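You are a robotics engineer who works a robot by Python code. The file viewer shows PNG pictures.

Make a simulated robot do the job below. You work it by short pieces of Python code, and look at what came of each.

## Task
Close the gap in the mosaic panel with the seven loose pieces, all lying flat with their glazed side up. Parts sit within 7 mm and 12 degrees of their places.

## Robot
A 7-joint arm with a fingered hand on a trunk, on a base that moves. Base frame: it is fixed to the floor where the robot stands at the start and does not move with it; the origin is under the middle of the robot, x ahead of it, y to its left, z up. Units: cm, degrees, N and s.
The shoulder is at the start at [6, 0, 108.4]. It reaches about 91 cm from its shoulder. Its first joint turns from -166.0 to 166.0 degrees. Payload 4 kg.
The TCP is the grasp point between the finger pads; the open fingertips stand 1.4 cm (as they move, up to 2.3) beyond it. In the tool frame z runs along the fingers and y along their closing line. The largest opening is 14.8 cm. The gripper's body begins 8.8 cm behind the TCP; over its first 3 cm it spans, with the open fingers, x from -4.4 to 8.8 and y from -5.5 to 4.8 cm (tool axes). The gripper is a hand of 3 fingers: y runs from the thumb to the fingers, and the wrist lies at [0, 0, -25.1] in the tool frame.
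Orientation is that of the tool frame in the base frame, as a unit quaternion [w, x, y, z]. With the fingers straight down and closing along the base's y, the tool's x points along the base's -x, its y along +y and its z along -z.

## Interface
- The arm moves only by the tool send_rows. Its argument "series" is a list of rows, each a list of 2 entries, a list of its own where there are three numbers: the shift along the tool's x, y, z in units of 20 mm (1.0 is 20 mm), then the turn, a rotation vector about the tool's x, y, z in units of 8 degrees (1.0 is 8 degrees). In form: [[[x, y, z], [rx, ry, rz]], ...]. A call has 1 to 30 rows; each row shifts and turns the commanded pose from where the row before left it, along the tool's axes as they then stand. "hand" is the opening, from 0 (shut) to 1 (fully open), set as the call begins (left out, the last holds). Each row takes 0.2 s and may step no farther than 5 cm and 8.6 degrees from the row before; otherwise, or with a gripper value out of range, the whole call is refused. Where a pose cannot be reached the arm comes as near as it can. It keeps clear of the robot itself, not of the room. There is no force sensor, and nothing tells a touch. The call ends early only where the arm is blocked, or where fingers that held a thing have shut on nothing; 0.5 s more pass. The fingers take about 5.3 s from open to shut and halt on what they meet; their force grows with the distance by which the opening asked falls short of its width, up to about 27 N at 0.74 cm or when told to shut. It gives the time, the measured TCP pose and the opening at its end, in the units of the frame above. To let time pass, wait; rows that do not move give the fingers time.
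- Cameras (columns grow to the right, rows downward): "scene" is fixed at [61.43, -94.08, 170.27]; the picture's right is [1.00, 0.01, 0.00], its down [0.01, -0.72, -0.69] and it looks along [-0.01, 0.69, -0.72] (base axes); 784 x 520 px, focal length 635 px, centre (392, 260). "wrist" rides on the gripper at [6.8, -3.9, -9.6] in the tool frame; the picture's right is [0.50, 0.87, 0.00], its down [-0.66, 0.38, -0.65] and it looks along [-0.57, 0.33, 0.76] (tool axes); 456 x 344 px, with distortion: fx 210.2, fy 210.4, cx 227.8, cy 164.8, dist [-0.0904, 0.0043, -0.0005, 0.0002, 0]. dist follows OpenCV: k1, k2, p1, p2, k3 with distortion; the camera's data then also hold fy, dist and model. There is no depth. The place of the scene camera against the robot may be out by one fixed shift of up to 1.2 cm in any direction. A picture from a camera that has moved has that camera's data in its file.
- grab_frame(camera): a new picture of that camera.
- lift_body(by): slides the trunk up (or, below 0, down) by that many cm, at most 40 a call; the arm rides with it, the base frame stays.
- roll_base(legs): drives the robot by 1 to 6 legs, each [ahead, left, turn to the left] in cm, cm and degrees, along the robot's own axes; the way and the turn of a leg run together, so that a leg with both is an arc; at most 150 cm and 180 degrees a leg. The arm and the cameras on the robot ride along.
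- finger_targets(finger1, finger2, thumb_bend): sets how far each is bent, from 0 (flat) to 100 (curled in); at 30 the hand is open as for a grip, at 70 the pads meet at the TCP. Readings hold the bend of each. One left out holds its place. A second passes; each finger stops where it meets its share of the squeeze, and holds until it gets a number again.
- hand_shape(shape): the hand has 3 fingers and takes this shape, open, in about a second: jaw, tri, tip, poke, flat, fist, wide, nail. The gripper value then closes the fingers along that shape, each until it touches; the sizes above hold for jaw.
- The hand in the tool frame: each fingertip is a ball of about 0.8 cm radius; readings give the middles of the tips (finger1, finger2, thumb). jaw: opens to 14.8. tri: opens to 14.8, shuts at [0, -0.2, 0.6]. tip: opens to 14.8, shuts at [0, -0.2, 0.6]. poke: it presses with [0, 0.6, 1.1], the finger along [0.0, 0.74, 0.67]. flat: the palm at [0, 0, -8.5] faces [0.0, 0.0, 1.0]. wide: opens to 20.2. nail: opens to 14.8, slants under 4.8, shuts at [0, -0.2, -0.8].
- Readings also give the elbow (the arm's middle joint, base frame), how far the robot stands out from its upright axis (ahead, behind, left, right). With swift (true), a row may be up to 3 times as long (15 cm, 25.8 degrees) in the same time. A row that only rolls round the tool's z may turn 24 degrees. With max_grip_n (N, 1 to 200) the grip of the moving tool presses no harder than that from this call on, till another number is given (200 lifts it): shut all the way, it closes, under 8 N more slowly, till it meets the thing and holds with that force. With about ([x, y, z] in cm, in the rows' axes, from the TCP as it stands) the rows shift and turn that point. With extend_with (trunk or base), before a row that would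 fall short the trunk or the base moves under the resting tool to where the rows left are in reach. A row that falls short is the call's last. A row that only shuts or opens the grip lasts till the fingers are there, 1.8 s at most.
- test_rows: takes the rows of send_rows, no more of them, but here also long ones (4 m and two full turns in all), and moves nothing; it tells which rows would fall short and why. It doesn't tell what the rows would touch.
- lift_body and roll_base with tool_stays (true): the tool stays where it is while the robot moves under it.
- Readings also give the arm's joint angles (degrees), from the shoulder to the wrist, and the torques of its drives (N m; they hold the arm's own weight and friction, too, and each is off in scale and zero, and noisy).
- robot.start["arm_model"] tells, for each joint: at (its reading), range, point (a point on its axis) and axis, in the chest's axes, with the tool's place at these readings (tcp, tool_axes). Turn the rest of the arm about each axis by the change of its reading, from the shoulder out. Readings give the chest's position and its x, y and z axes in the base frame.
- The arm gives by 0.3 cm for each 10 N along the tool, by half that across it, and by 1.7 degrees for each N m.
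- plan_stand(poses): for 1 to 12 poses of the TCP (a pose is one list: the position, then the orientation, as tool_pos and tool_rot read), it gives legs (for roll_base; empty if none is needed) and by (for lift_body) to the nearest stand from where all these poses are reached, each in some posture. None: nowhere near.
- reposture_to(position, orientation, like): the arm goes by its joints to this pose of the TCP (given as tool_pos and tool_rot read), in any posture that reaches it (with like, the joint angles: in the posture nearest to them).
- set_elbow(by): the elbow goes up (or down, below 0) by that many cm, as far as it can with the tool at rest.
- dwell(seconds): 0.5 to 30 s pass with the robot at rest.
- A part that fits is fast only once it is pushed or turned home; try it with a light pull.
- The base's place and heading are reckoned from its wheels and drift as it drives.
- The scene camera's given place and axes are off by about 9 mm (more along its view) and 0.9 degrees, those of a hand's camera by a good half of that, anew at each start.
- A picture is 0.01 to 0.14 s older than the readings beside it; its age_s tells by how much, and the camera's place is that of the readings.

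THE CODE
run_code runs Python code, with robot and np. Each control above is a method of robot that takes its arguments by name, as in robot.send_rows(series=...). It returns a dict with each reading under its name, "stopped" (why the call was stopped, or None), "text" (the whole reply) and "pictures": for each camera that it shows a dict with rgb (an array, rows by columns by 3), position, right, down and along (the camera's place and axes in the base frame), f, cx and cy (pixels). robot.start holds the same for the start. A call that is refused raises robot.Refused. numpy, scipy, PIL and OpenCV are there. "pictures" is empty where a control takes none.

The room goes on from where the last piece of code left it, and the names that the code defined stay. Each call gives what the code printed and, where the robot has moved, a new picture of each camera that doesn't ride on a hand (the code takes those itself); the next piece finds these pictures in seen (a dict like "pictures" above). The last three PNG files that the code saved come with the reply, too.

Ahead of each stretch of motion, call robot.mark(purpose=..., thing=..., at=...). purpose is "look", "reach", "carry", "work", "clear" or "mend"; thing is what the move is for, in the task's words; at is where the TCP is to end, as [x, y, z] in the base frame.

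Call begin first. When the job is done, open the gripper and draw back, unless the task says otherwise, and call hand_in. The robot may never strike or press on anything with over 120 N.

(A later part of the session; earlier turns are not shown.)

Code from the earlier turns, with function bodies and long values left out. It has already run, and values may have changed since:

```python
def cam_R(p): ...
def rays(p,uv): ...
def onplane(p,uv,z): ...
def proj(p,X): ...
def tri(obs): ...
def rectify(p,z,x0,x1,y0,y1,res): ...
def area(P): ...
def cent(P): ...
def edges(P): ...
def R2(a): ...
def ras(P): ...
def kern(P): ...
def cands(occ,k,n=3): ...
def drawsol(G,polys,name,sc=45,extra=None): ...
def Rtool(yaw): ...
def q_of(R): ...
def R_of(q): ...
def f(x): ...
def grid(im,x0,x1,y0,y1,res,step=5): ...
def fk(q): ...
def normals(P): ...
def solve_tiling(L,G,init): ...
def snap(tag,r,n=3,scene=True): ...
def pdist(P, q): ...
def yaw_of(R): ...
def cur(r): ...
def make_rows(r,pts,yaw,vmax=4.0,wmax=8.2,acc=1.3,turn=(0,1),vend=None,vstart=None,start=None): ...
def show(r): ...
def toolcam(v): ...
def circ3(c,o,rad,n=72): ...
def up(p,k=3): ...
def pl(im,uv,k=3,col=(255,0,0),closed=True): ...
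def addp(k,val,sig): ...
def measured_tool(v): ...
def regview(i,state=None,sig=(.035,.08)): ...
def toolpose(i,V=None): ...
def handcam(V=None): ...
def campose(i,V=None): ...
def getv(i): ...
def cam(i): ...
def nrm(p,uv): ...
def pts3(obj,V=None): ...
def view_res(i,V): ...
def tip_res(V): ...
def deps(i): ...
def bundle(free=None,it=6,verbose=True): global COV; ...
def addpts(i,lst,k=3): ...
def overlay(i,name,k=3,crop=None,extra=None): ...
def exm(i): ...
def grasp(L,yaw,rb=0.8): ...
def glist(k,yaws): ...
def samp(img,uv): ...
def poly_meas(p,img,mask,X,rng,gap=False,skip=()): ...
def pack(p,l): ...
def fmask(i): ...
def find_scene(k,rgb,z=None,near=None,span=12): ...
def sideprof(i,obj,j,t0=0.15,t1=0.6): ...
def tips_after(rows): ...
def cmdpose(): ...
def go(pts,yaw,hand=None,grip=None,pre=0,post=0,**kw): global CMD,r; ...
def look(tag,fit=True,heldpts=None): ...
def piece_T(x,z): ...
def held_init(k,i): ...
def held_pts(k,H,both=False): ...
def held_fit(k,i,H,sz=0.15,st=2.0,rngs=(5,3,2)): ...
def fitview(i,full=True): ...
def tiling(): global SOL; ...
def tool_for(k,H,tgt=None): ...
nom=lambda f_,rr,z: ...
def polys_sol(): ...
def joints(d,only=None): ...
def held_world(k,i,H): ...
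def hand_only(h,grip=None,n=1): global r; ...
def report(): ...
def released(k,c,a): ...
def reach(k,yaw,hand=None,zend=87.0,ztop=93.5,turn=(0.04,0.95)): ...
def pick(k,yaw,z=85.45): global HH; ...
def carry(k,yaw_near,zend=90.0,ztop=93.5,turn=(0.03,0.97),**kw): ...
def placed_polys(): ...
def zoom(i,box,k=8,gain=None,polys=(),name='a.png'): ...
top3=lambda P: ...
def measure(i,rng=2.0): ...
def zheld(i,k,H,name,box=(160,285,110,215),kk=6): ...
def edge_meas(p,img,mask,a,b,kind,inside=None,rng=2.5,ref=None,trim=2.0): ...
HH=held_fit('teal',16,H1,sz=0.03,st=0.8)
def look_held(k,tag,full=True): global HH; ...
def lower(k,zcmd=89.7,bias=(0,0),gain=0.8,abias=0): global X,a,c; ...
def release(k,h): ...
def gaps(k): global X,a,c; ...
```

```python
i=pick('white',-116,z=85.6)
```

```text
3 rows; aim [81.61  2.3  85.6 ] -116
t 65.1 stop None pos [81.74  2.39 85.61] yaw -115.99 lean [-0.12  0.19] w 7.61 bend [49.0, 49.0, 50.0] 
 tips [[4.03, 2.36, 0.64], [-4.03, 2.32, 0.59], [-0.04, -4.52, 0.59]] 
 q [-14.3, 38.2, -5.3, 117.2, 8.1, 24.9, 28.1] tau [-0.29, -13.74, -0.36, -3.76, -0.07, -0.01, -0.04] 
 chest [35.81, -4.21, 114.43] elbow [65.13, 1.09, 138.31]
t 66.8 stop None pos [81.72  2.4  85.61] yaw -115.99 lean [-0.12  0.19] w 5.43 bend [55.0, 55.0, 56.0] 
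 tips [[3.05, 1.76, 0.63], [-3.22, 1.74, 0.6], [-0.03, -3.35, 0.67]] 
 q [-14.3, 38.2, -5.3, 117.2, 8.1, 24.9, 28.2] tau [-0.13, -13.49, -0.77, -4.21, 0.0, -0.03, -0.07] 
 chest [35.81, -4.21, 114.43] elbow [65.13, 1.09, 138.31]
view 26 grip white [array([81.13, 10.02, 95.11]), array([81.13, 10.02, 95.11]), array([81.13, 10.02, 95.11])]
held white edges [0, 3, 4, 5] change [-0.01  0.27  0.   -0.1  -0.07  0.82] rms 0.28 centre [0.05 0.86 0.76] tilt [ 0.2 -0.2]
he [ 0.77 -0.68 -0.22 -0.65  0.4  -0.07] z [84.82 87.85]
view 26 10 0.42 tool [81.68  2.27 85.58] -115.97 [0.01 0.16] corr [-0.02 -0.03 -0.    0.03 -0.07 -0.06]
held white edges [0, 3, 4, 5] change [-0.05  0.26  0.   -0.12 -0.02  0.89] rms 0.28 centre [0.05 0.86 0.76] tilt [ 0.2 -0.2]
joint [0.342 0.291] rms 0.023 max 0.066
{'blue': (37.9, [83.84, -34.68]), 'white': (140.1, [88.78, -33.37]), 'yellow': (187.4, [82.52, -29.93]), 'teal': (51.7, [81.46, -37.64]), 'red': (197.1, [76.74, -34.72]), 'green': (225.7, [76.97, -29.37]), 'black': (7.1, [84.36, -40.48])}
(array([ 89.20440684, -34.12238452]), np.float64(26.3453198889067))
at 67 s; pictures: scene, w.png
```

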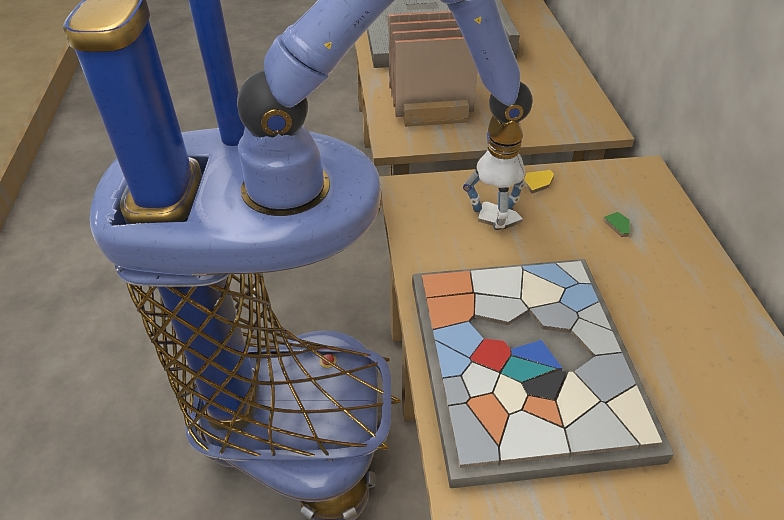

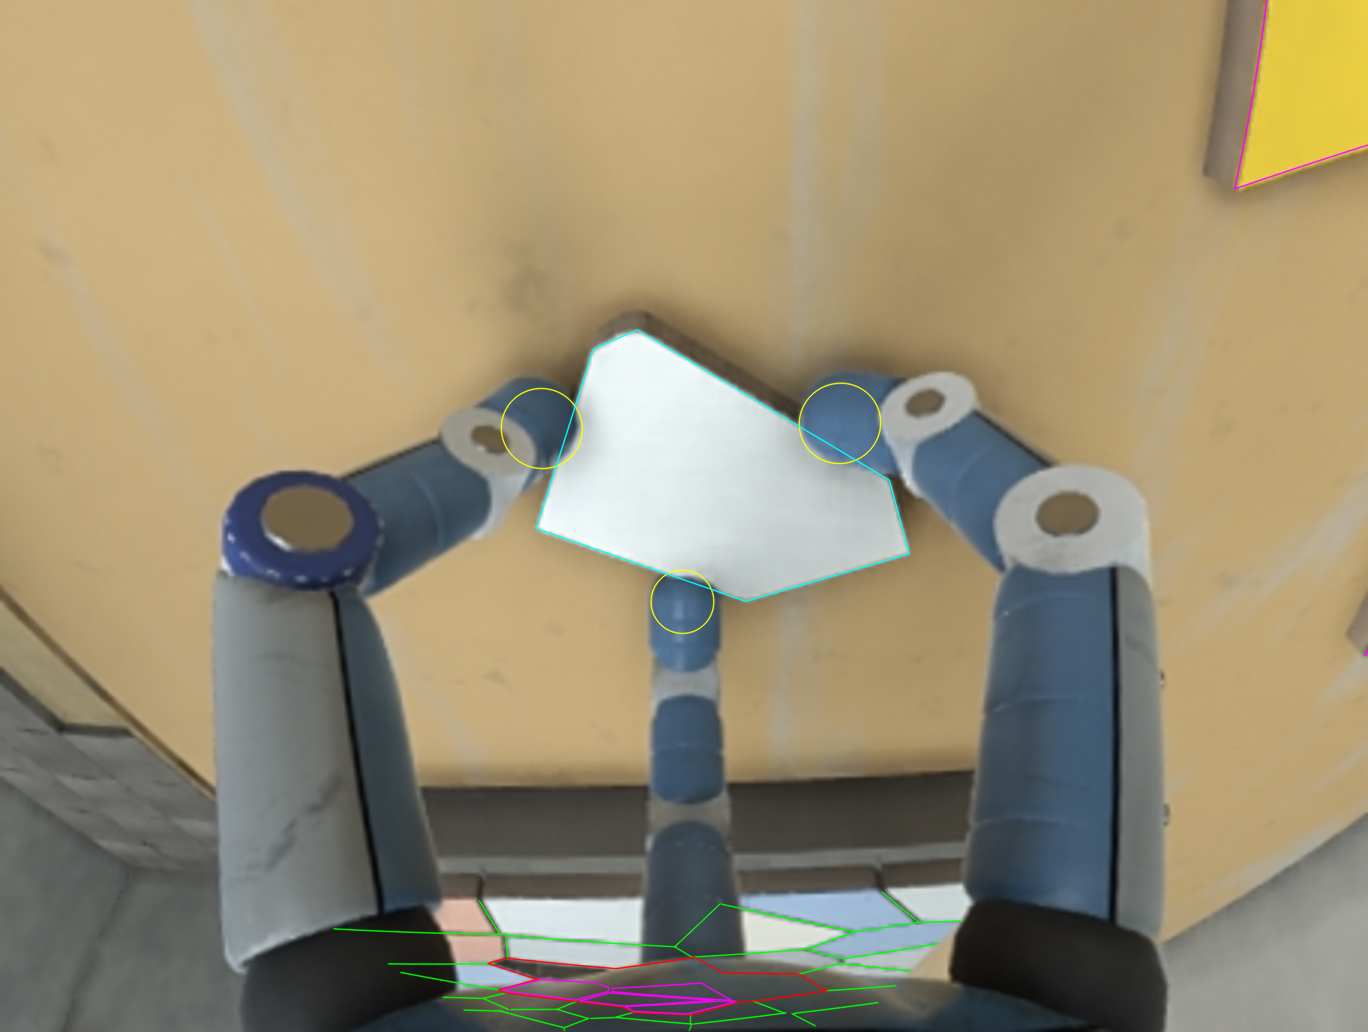

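```python
xy,yaw=tool_for('white',HH);H_old=HH
robot.mark(purpose='carry',thing='white loose piece',at=[*xy.round(2).tolist(),89.6])
go([CMD[0]+[0,0,1.0]],CMD[2],vstart=0.4)
i=look_held('white','lift white')
d=np.linalg.norm(HH[0]-H_old[0]);da=np.degrees((HH[1]*H_old[1].inv()).magnitude());print(d,da)
if d<0.12 and da<2.5:
    i=carry('white',26,zend=90.45);gaps('white')
```

```text
3 rows; aim [81.61  2.3  86.6 ] -116
t 67.7 stop None pos [81.63  2.41 86.6 ] yaw -115.99 lean [-0.12  0.19] w 5.39 bend [55.0, 55.0, 56.0] 
 tips [[3.02, 1.84, 0.57], [-3.22, 1.74, 0.6], [-0.03, -3.35, 0.67]] 
 q [-14.6, 36.7, -5.6, 117.6, 7.9, 26.0, 28.4] tau [-0.55, -13.1, -0.61, -4.3, -0.05, 0.07, -0.04] 
 chest [35.8, -4.2, 114.43] elbow [64.16, 0.93, 139.1]
view 27 lift white [array([81.01, 10.03, 96.1 ]), array([81.01, 10.03, 96.1 ]), array([81.01, 10.03, 96.1 ])]
held white edges [0, 3, 4, 5] change [-0.01  0.02  0.   -0.14  0.25  0.61] rms 0.24 centre [0.04 0.88 0.76] tilt [-0.1 -0.3]
he [ 0.77 -0.68 -0.22 -0.65  0.41 -0.07] z [84.82 87.85]
view 27 20 0.45 tool [81.61  2.29 86.55] -115.93 [0.   0.23] corr [ 0.01 -0.03 -0.    0.03 -0.02  0.04]
0.02476673695010588 0.6683630194727843
25 rows; aim [ 89.21 -34.14  90.45] 26.95
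t 73.2 stop None pos [ 89.11 -34.18  90.45] yaw 27.07 lean [ 0.14 -0.08] w 5.3 bend [55.0, 54.0, 56.0] 
 tips [[3.17, 1.86, 0.57], [-3.12, 1.94, 0.56], [0.0, -3.26, 0.67]] 
 q [46.5, 53.1, 24.5, 78.0, -24.3, 53.8, -133.8] tau [0.41, -18.32, 2.27, -5.36, -0.2, -0.02, -0.07] 
 chest [35.81, -4.23, 114.43] elbow [62.89, -24.63, 131.86]
view 28 white over gap [array([ 84.93, -40.67,  99.9 ]), array([ 84.93, -40.67,  99.9 ]), array([ 84.93, -40.67,  99.9 ])]
held white edges [0, 1, 3, 4, 5] change [ 0.06  0.12  0.01  0.61 -0.14 -0.7 ] rms 0.57 centre [0.09 1.   0.77] tilt [0.1 0.3]
he [ 0.77 -0.68 -0.21 -0.66  0.41 -0.07] z [84.82 87.84]
view 28 74 0.39 tool [ 89.21 -34.13  90.45] 26.96 [ 0.07 -0.1 ] corr [ 0.03  0.01  0.06  0.01 -0.   -0.03]
joint [0.336 0.292] rms 0.024 max 0.07
{'blue': (37.9, [83.85, -34.68]), 'white': (140.0, [88.77, -33.37]), 'yellow': (187.4, [82.52, -29.94]), 'teal': (51.7, [81.46, -37.64]), 'red': (197.2, [76.74, -34.72]), 'green': (225.7, [76.97, -29.38]), 'black': (7.1, [84.36, -40.48])}
white centre [ 88.67 -33.28  89.68] off [-0.1   0.09] angle off 0.7 corner z [89.71 89.67 89.64 89.66 89.7  89.71]
white centre [ 88.67 -33.28  89.68] off [-0.1   0.09] angle off 0.7 corner z [89.71 89.67 89.64 89.66 89.7  89.71]
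white5-G9: [3.9, 4.2]  white0-G10: [2.8, 3.7]  white1-G11: [2.0, 2.5]  blue1-white3: [3.6, 3.3]  
at nominal:
white5-G9: [2.9, 2.6]  white0-G10: [2.7, 3.0]  white1-G11: [2.8, 2.8]  blue1-white3: [3.8, 4.2]  
blue off mm [-1.   0.2] deg 0.6
teal off mm [-0.7  0.2] deg 1.6
red off mm [-0.1  0.9] deg -0.6
black off mm [-1.1  0. ] deg -1.7
at 73 s; pictures: scene, w.png, c.png
```

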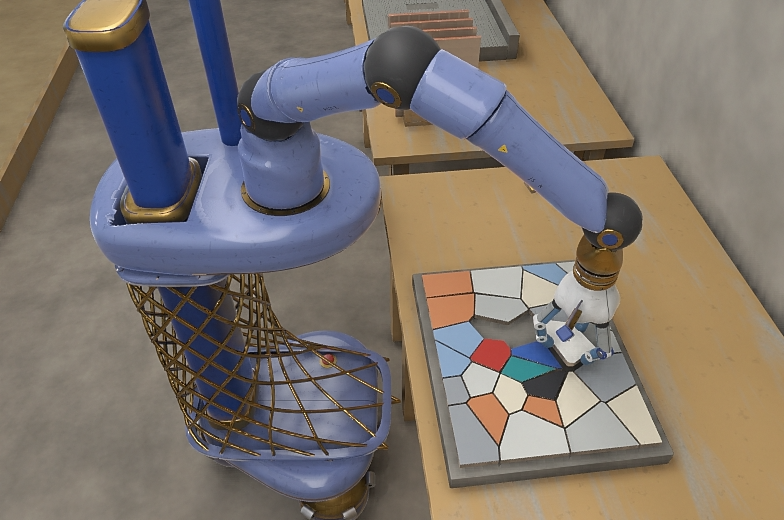

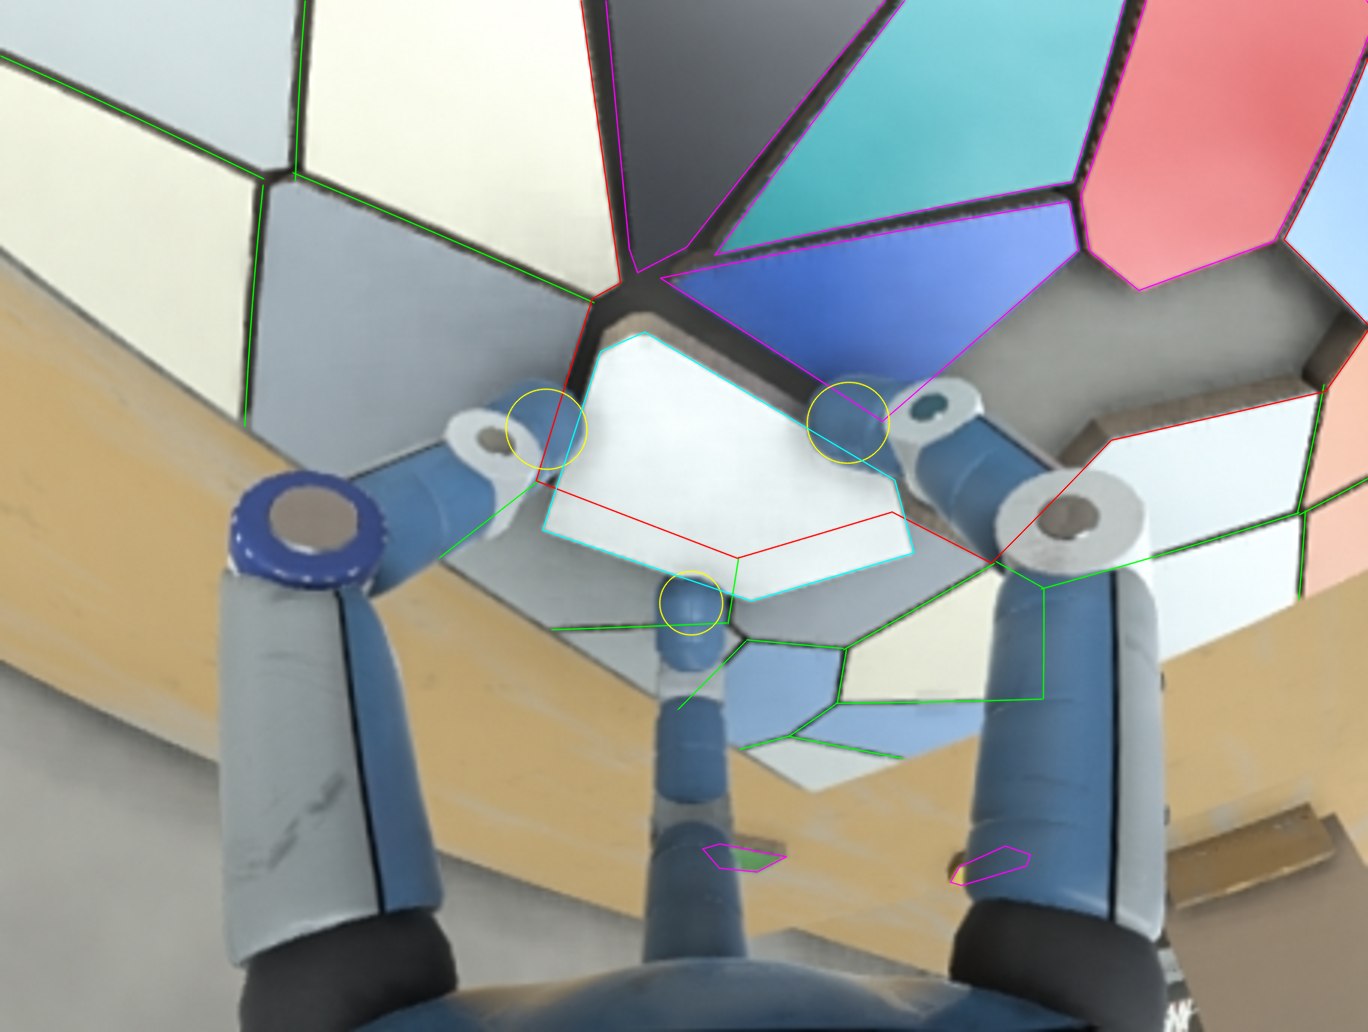

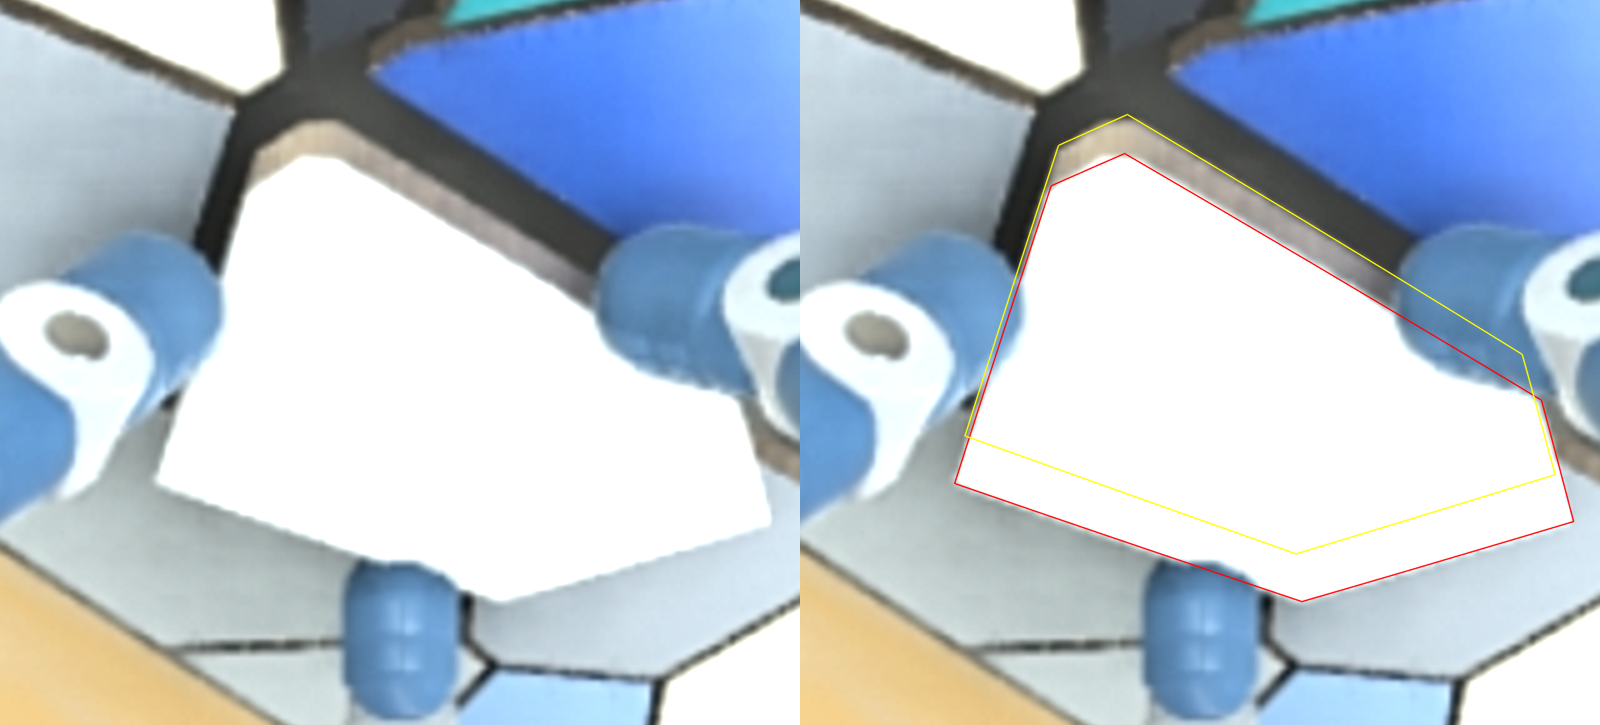

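```python
i=lower('white',89.6,bias=(-0.05,0.03),gain=0.8)
```

```text
white centre [ 88.67 -33.28  89.68] off [-0.1   0.09] angle off 0.7 corner z [89.71 89.67 89.64 89.66 89.7  89.71]
4 rows; aim [ 89.24 -34.2   89.6 ] 26.23
t 74.4 stop None pos [ 89.31 -34.22  89.53] yaw 26.49 lean [ 0.03 -0.11] w 5.3 bend [55.0, 54.0, 56.0] 
 tips [[3.17, 1.86, 0.57], [-3.12, 1.94, 0.56], [0.0, -3.26, 0.67]] 
 q [46.2, 54.1, 24.1, 77.9, -24.5, 53.0, -133.2] tau [-0.1, -17.96, 2.3, -5.28, -0.09, -0.05, -0.04] 
 chest [35.81, -4.23, 114.43] elbow [62.98, -24.49, 131.31]
view 29 white down [array([ 84.83, -40.68,  99.01]), array([ 84.83, -40.68,  99.01]), array([ 84.83, -40.68,  99.01])]
held white edges [0, 1, 3, 4, 5] change [-0.01 -0.    0.    0.08 -0.04  0.1 ] rms 0.53 centre [0.08 1.   0.77] tilt [0.1 0.4]
he [ 0.77 -0.68 -0.22 -0.65  0.41 -0.07] z [84.82 87.84]
view 29 68 0.27 tool [ 89.2  -34.2   89.51] 26.43 [ 0.06 -0.13] corr [-0.05 -0.02  0.03 -0.03 -0.02 -0.01]
white centre [ 88.68 -33.34  88.74] off [-0.09  0.03] angle off 0.1 corner z [88.77 88.72 88.69 88.71 88.77 88.77]
white5-G9: [3.6, 3.4]  white0-G10: [3.3, 3.7]  white1-G11: [2.7, 2.7]  blue1-white3: [3.1, 3.4]
at 74 s; pictures: scene, w.png, c.png
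```

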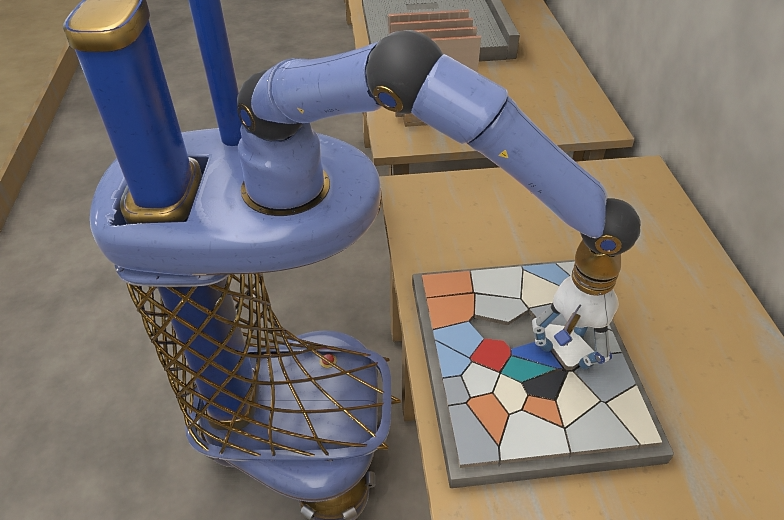

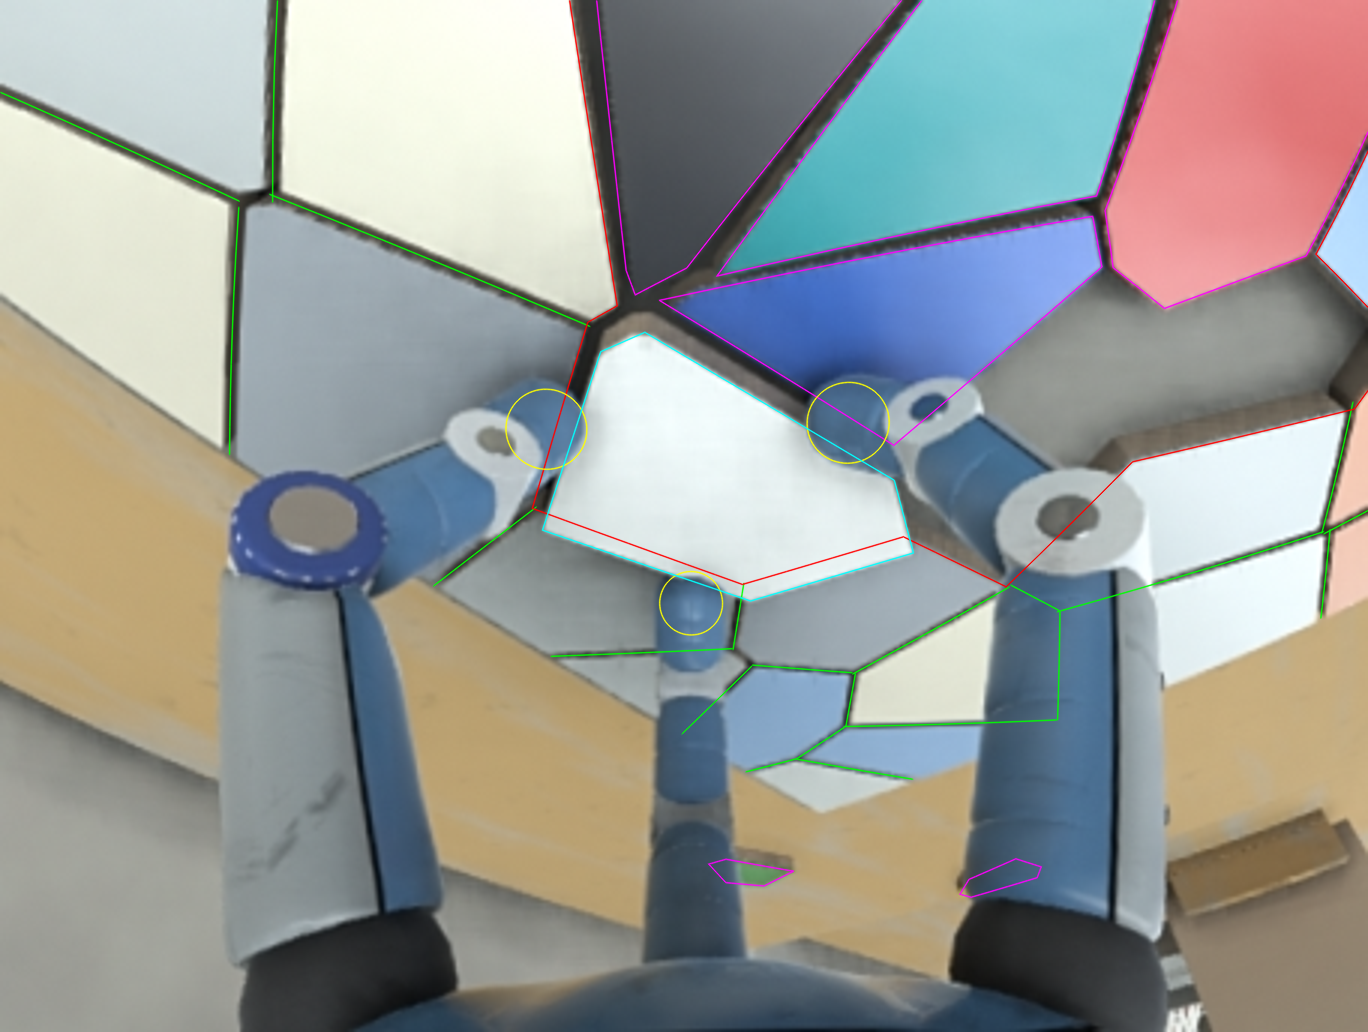

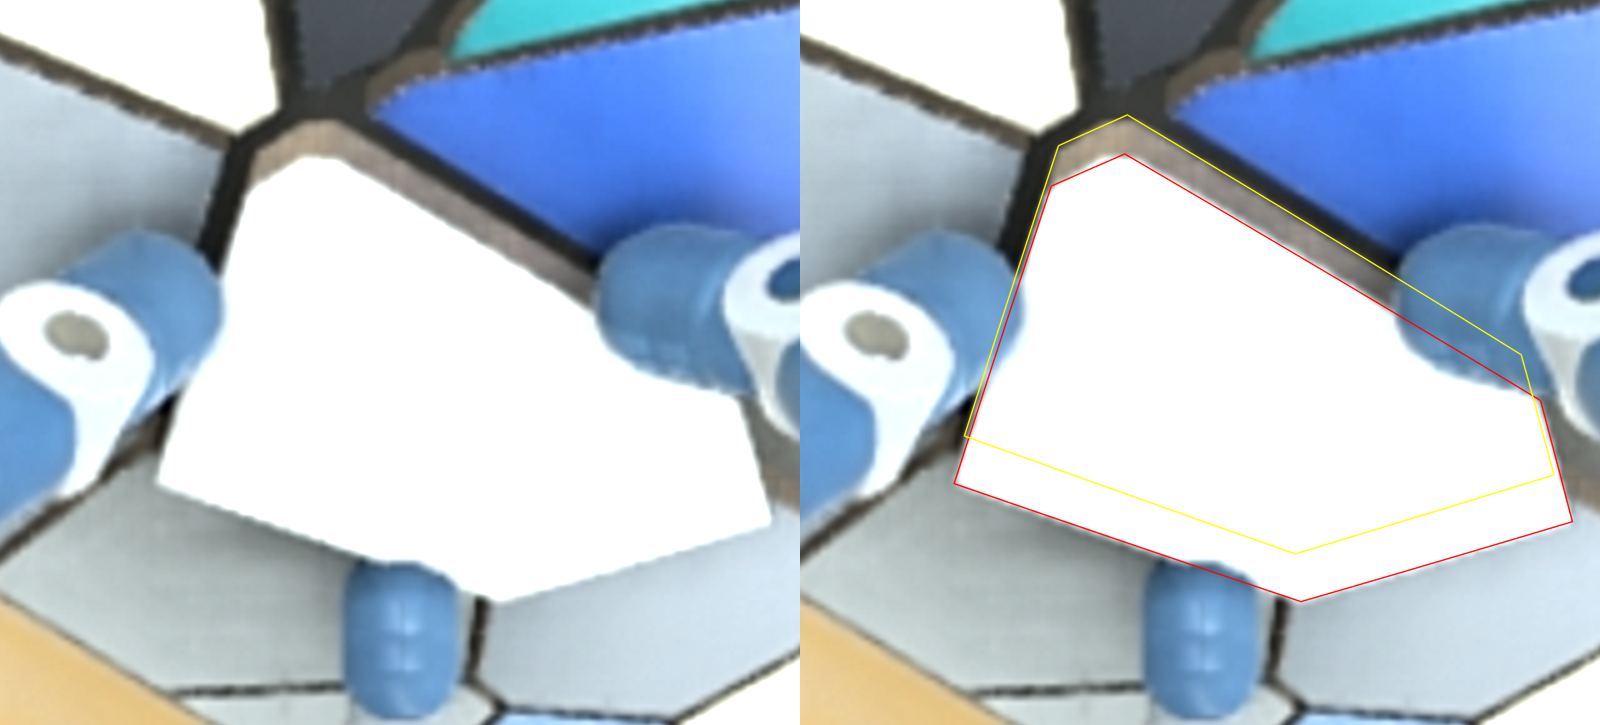

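```python
i=release('white',0.47)
```

```text
t 75.6 stop None pos [ 89.31 -34.21  89.57] yaw 26.49 lean [ 0.14 -0.09] w 6.87 bend [51.0, 51.0, 51.0] 
 tips [[3.7, 2.22, 0.63], [-3.73, 2.14, 0.64], [0.05, -4.12, 0.59]] 
 q [46.2, 54.1, 24.1, 77.9, -24.5, 53.0, -133.2] tau [-0.28, -17.7, 2.18, -5.29, -0.06, 0.0, -0.06] 
 chest [35.81, -4.23, 114.43] elbow [62.98, -24.49, 131.31]
view 30 released white [array([ 84.83, -40.68,  99.04]), array([ 84.83, -40.68,  99.04]), array([ 84.83, -40.68,  99.04])]
he [ 0.77 -0.68 -0.22 -0.65  0.41 -0.07] z [84.82 87.84]
view 30 96 0.34 tool [ 89.21 -34.19  89.55] 26.45 [ 0.07 -0.13] corr [-0.05 -0.01  0.02 -0.04  0.03 -0.  ]
joint [0.332 0.294] rms 0.024 max 0.069
{'blue': (37.8, [83.86, -34.67]), 'white': (140.0, [88.78, -33.37]), 'yellow': (187.4, [82.53, -29.94]), 'teal': (51.7, [81.47, -37.63]), 'red': (197.1, [76.75, -34.72]), 'green': (225.7, [76.98, -29.38]), 'black': (7.1, [84.36, -40.48])}
blue off mm [-1.1  0.2] deg 0.7
white off mm [-1.1  1. ] deg -0.0
teal off mm [-0.7  0.2] deg 1.7
red off mm [-0.2  1. ] deg -0.5
black off mm [-1.1 -0. ] deg -1.7
dz [-0.00976434]
white5-G9: [4.4, 4.2]  white0-G10: [3.2, 3.4]  white1-G11: [2.1, 1.9]  blue1-white3: [3.1, 3.6]
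at 76 s; pictures: scene, w.png, c.png
```

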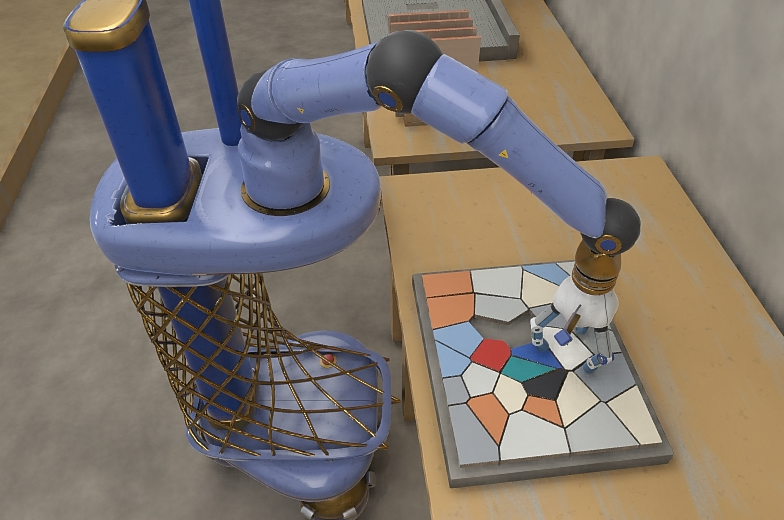

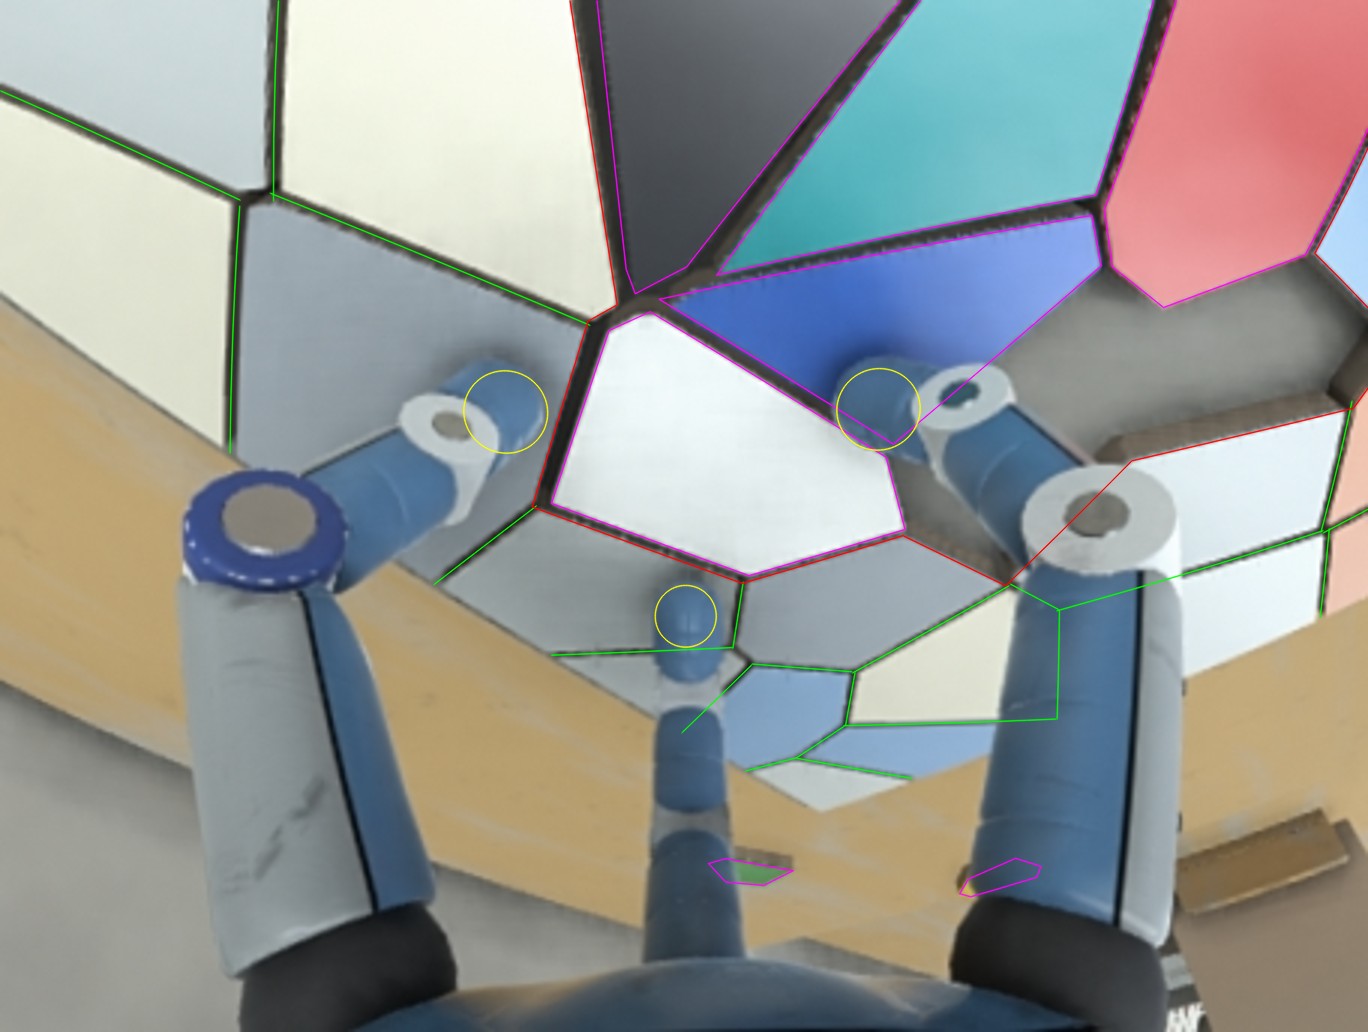

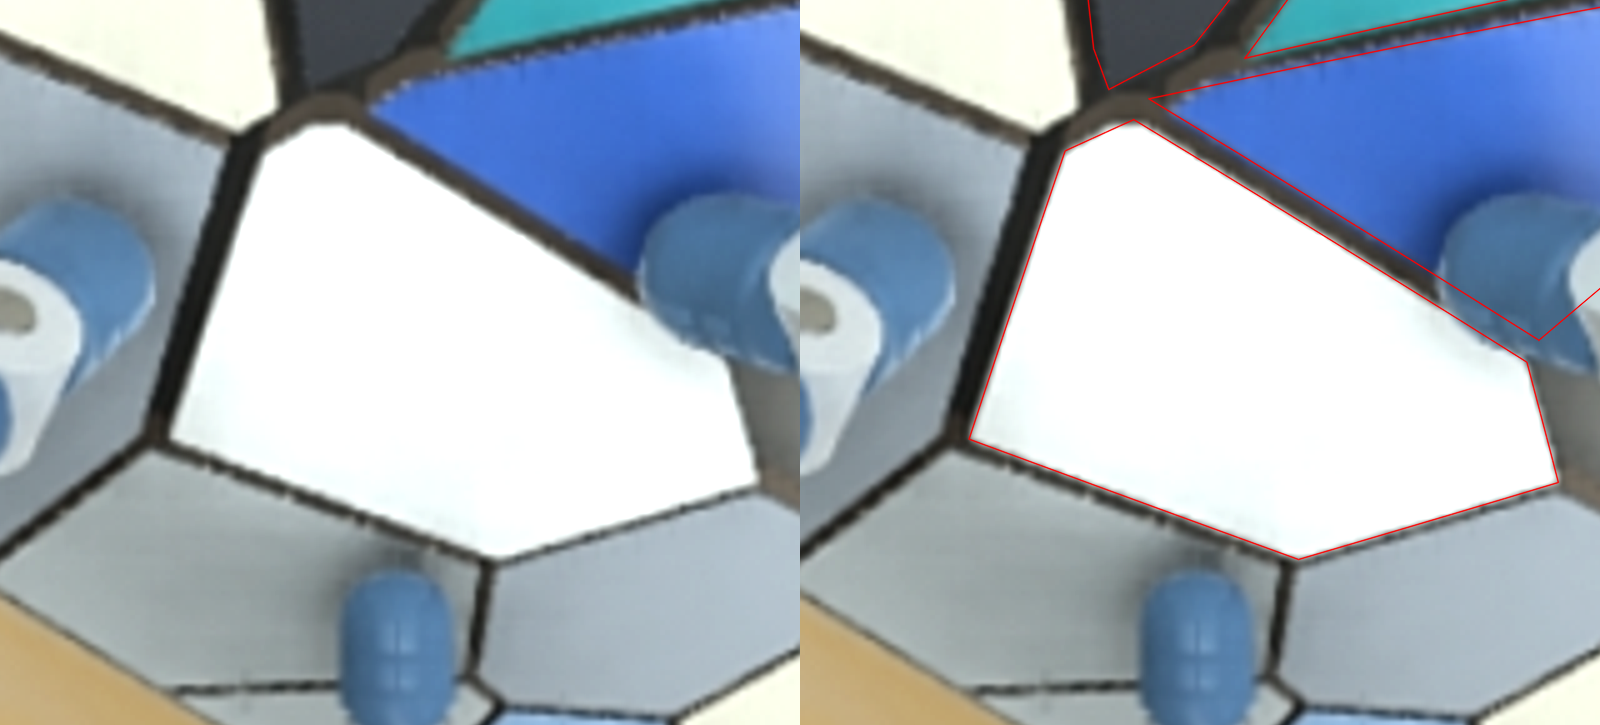

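```python
i=reach('green',72,hand=0.385)
```

```text
16 rows; aim [1.0631e+02 5.0000e-02 8.7000e+01] 72
t 79.3 stop None pos [106.35   0.14  87.02] yaw 71.86 lean [ 0.16 -0.03] w 5.62 bend [55.0, 55.0, 55.0] 
 tips [[3.17, 1.81, 0.59], [-3.09, 1.81, 0.62], [0.0, -3.65, 0.64]] 
 q [5.4, 75.6, 31.8, 39.0, -32.7, 70.8, -147.3] tau [0.02, -20.94, 2.27, -5.63, -0.07, -0.06, -0.02] 
 chest [35.81, -4.21, 114.43] elbow [75.16, -5.83, 119.77]
view 31 over green [array([107.76,  -7.55,  96.51]), array([107.76,  -7.55,  96.51]), array([107.76,  -7.55,  96.51])]
he [ 0.77 -0.68 -0.22 -0.65  0.41 -0.07] z [84.82 87.84]
view 31 12 0.57 tool [106.33   0.17  86.94] 71.89 [ 0.13 -0.06] corr [ 0.06  0.02 -0.04 -0.02 -0.02  0.06]
edges seen [0 2 3 4]
   66 [106.34   0.15] 2.94 [-9. 21.  9.] 9.2 [0, 4, 2] 0.36
   68 [106.33   0.11] 2.93 [-11.  19.   7.] 6.5 [0, 4, 2] 0.49
   70 [1.0632e+02 8.0000e-02] 2.93 [-13.  17.   5.] 3.7 [0, 4, 2] 0.62
   72 [1.063e+02 4.000e-02] 2.92 [-15.  15.   3.] 1.0 [0, 4, 2] 0.75
   74 [106.29   0.  ] 2.92 [-17.  13.   1.] 1.8 [0, 4, 2] 0.73
   76 [ 1.0628e+02 -3.0000e-02] 2.93 [-19.  11.  -1.] 4.6 [0, 4, 2] 0.67
   78 [ 1.0626e+02 -7.0000e-02] 2.94 [-21.   9.  -3.] 7.4 [0, 4, 2] 0.6
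at 79 s; pictures: scene, w.png
```

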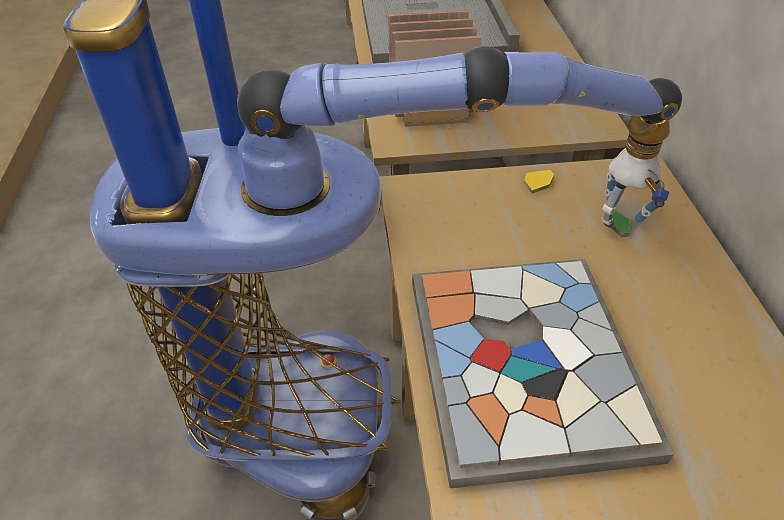

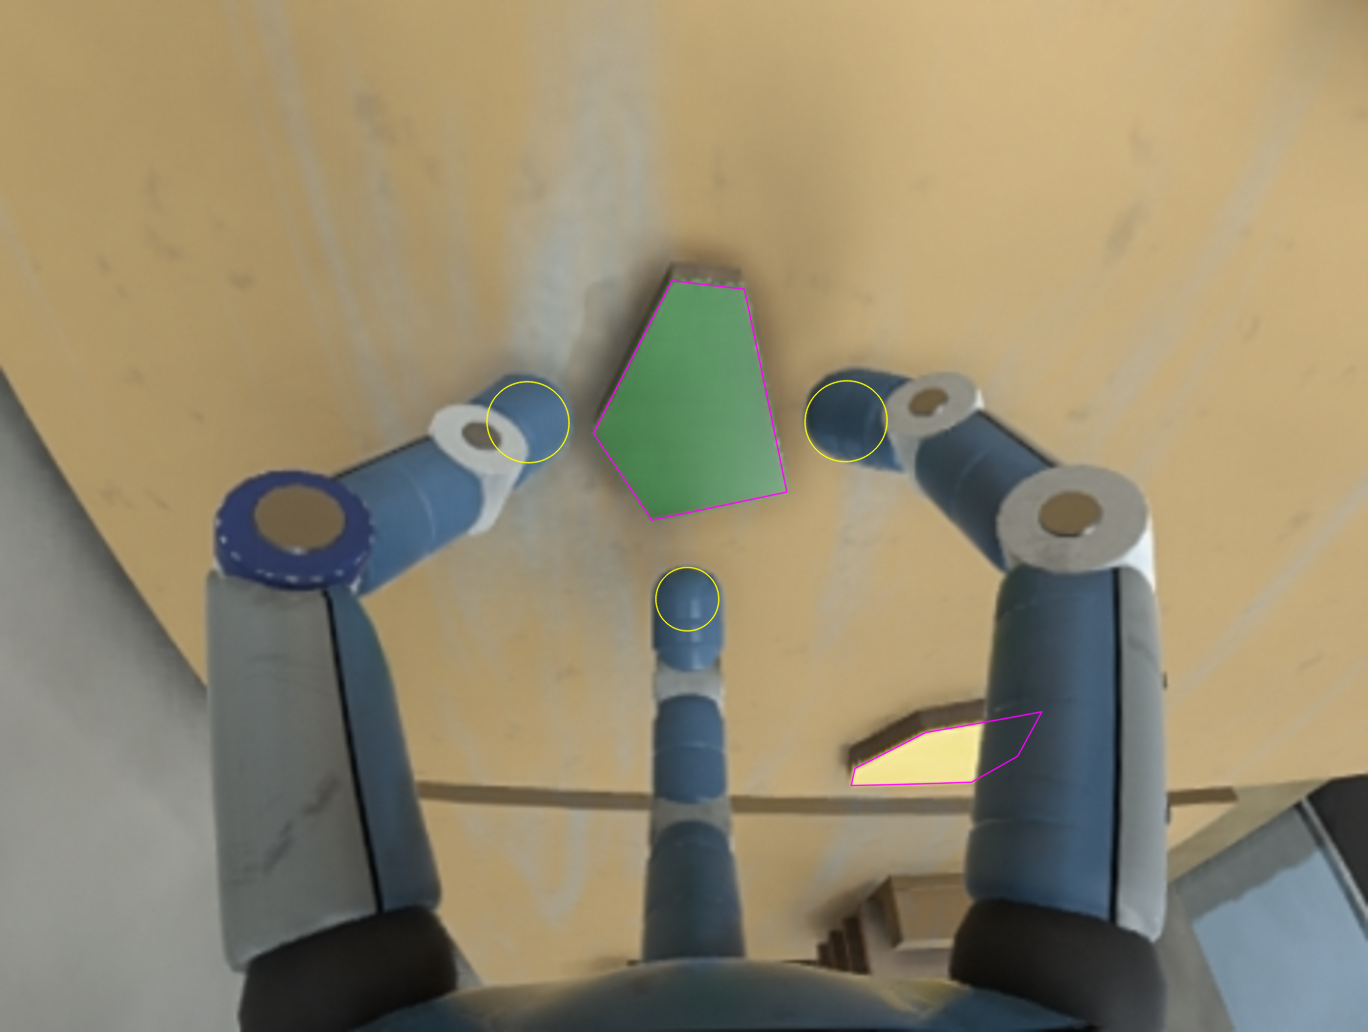

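```python
i=pick('green',72,z=85.66)
```

```text
3 rows; aim [1.063e+02 4.000e-02 8.566e+01] 72
t 80.2 stop None pos [106.18   0.13  85.58] yaw 71.86 lean [ 0.16 -0.03] w 5.62 bend [55.0, 55.0, 55.0] 
 tips [[3.17, 1.81, 0.59], [-3.09, 1.81, 0.62], [0.0, -3.65, 0.64]] 
 q [5.5, 76.8, 31.5, 39.1, -32.9, 69.6, -147.3] tau [-0.11, -20.96, 2.53, -5.26, -0.08, -0.08, -0.04] 
 chest [35.82, -4.22, 114.43] elbow [75.26, -5.92, 119.04]
t 81.6 stop None pos [106.17   0.14  85.59] yaw 71.86 lean [ 0.16 -0.03] w 3.94 bend [60.0, 60.0, 59.0] 
 tips [[2.3, 1.35, 0.58], [-2.24, 1.39, 0.52], [0.03, -2.64, 0.53]] 
 q [5.5, 76.8, 31.5, 39.1, -32.9, 69.6, -147.3] tau [-0.16, -20.64, 2.41, -5.91, -0.06, -0.02, -0.05] 
 chest [35.82, -4.21, 114.42] elbow [75.26, -5.92, 119.04]
view 32 grip green [array([107.86,  -7.65,  95.05]), array([107.86,  -7.65,  95.05]), array([107.86,  -7.65,  95.05])]
held green edges [0, 1, 2, 3] change [ 0.01  0.05 -0.04  0.07  0.27  0.06] rms 0.78 centre [ 0.64 -0.25  0.68] tilt [-0.3 -0.1]
he [ 0.77 -0.68 -0.22 -0.65  0.41 -0.07] z [84.82 87.84]
view 32 4 0.19 tool [1.0621e+02 9.0000e-02 8.5550e+01] 71.89 [ 0.16 -0.  ] corr [-0.02 -0.01  0.01 -0.01  0.    0.03]
held green edges [0, 1, 2, 3] change [ 0.01  0.07 -0.02  0.08  0.25  0.2 ] rms 0.83 centre [ 0.63 -0.24  0.71] tilt [-0.3 -0.1]
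joint [0.328 0.289] rms 0.021 max 0.062
{'blue': (38.0, [83.86, -34.69]), 'white': (140.1, [88.78, -33.37]), 'yellow': (187.6, [82.54, -29.95]), 'teal': (51.7, [81.47, -37.64]), 'red': (197.0, [76.76, -34.72]), 'green': (225.6, [76.97, -29.37]), 'black': (7.1, [84.36, -40.48])}
(array([ 77.4810167 , -29.81139006]), np.float64(298.2593217956148))
at 82 s; pictures: scene, w.png
```

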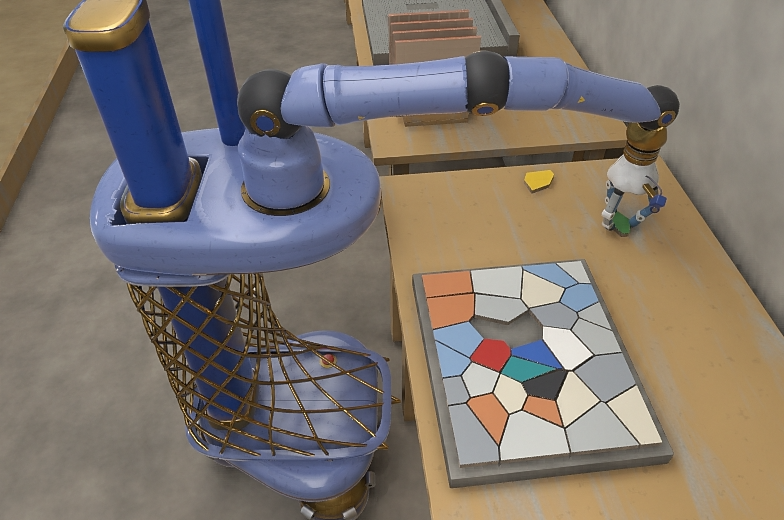

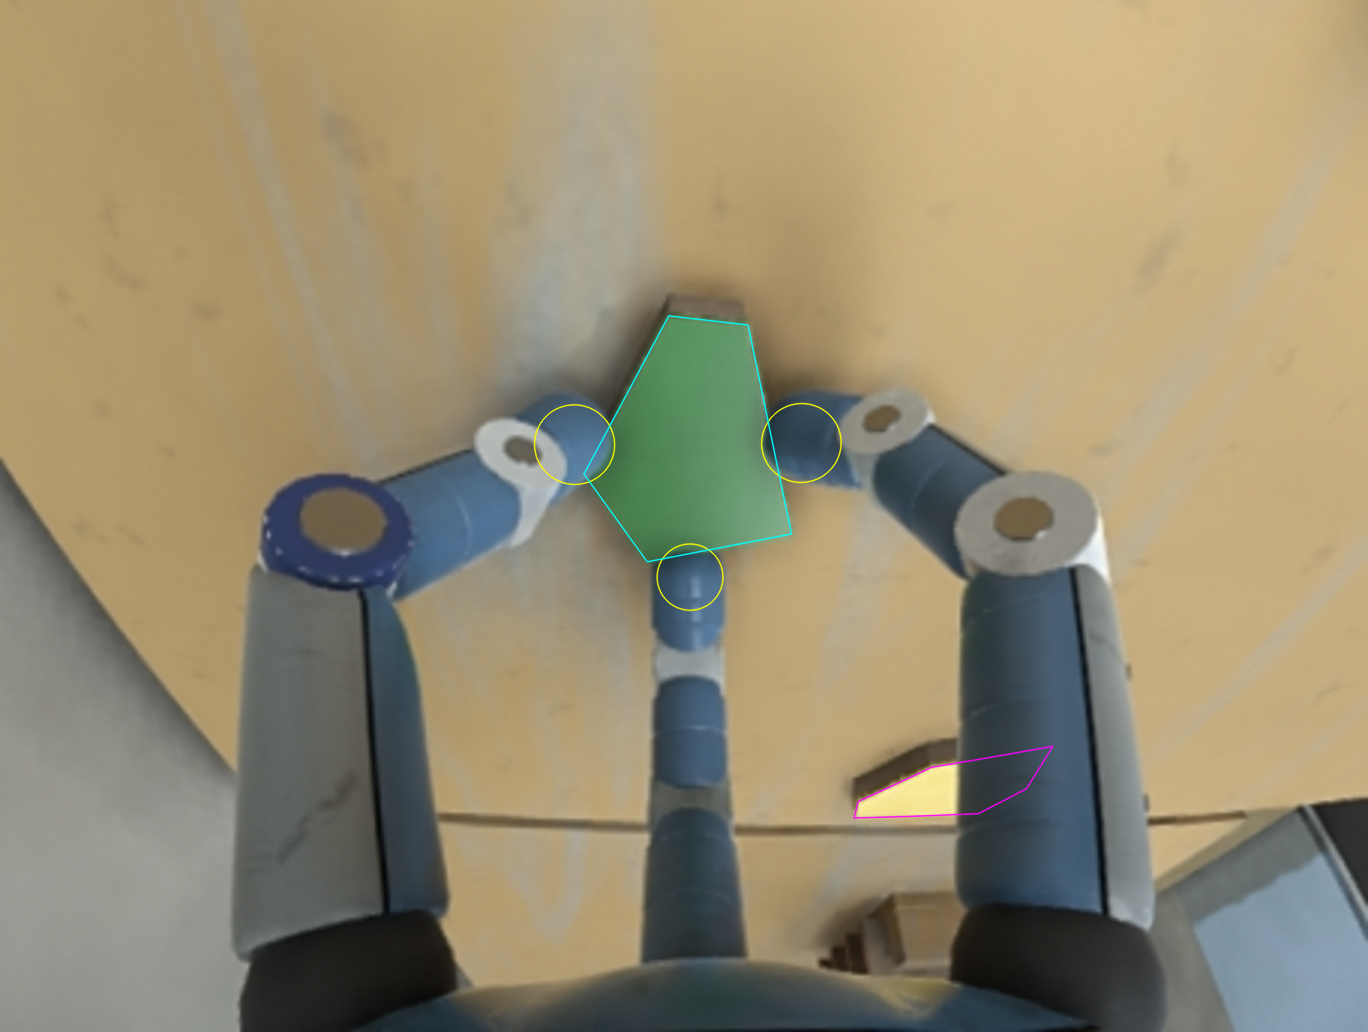

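```python
i=carry('green',-62,zend=90.45);gaps('green')
```

```text
25 rows; aim [ 77.48 -29.81  90.45] -61.74
t 87.0 stop None pos [ 77.63 -29.87  90.35] yaw -61.49 lean [0.06 0.1 ] w 3.92 bend [60.0, 60.0, 59.0] 
 tips [[2.37, 1.33, 0.69], [-2.24, 1.3, 0.59], [0.0, -2.89, 0.64]] 
 q [38.1, 35.1, 3.8, 109.8, -3.6, 35.2, -60.9] tau [-0.83, -13.91, 0.04, -4.89, -0.09, -0.01, 0.0] 
 chest [35.81, -4.23, 114.43] elbow [59.55, -18.09, 139.61]
view 33 green over gap [array([ 70.92, -25.8 ,  99.87]), array([ 70.92, -25.8 ,  99.87]), array([ 70.92, -25.8 ,  99.87])]
held green edges [0, 1, 2, 3, 4] change [ 0.01 -0.05 -0.01 -1.21 -0.6  -0.13] rms 0.29 centre [ 0.64 -0.29  0.7 ] tilt [ 0.3 -1.3]
he [ 0.77 -0.69 -0.22 -0.66  0.41 -0.08] z [84.82 87.84]
view 33 108 0.57 tool [ 77.55 -29.86  90.33] -61.58 [0.13 0.13] corr [-0.08  0.04 -0.    0.03 -0.02 -0.01]
joint [0.327 0.29 ] rms 0.021 max 0.063
{'blue': (38.0, [83.87, -34.69]), 'white': (140.1, [88.78, -33.37]), 'yellow': (187.6, [82.54, -29.95]), 'teal': (51.8, [81.48, -37.65]), 'red': (197.1, [76.76, -34.72]), 'green': (225.6, [76.97, -29.38]), 'black': (7.1, [84.36, -40.48])}
green centre [ 77.   -29.43  89.64] off [ 0.02 -0.06] angle off 0.3 corner z [89.72 89.6  89.57 89.6  89.67]
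green centre [ 77.   -29.43  89.64] off [ 0.02 -0.06] angle off 0.3 corner z [89.72 89.6  89.57 89.6  89.67]
green0-G14: [3.5, 3.5]  green1-G15: [3.6, 3.4]  green2-G0: [2.9, 2.7]  green3-red2: [1.8, 2.3]  
at nominal:
green0-G14: [3.2, 2.9]  green1-G15: [3.1, 2.8]  green2-G0: [3.2, 2.8]  green3-red2: [2.3, 2.7]  
blue off mm [-1.2  0.4] deg 0.5
white off mm [-1.2  1. ] deg 0.0
teal off mm [-0.7  0.2] deg 1.6
red off mm [-0.2  0.9] deg -0.5
black off mm [-1.1  0. ] deg -1.7
at 87 s; pictures: scene, w.png, c.png
```

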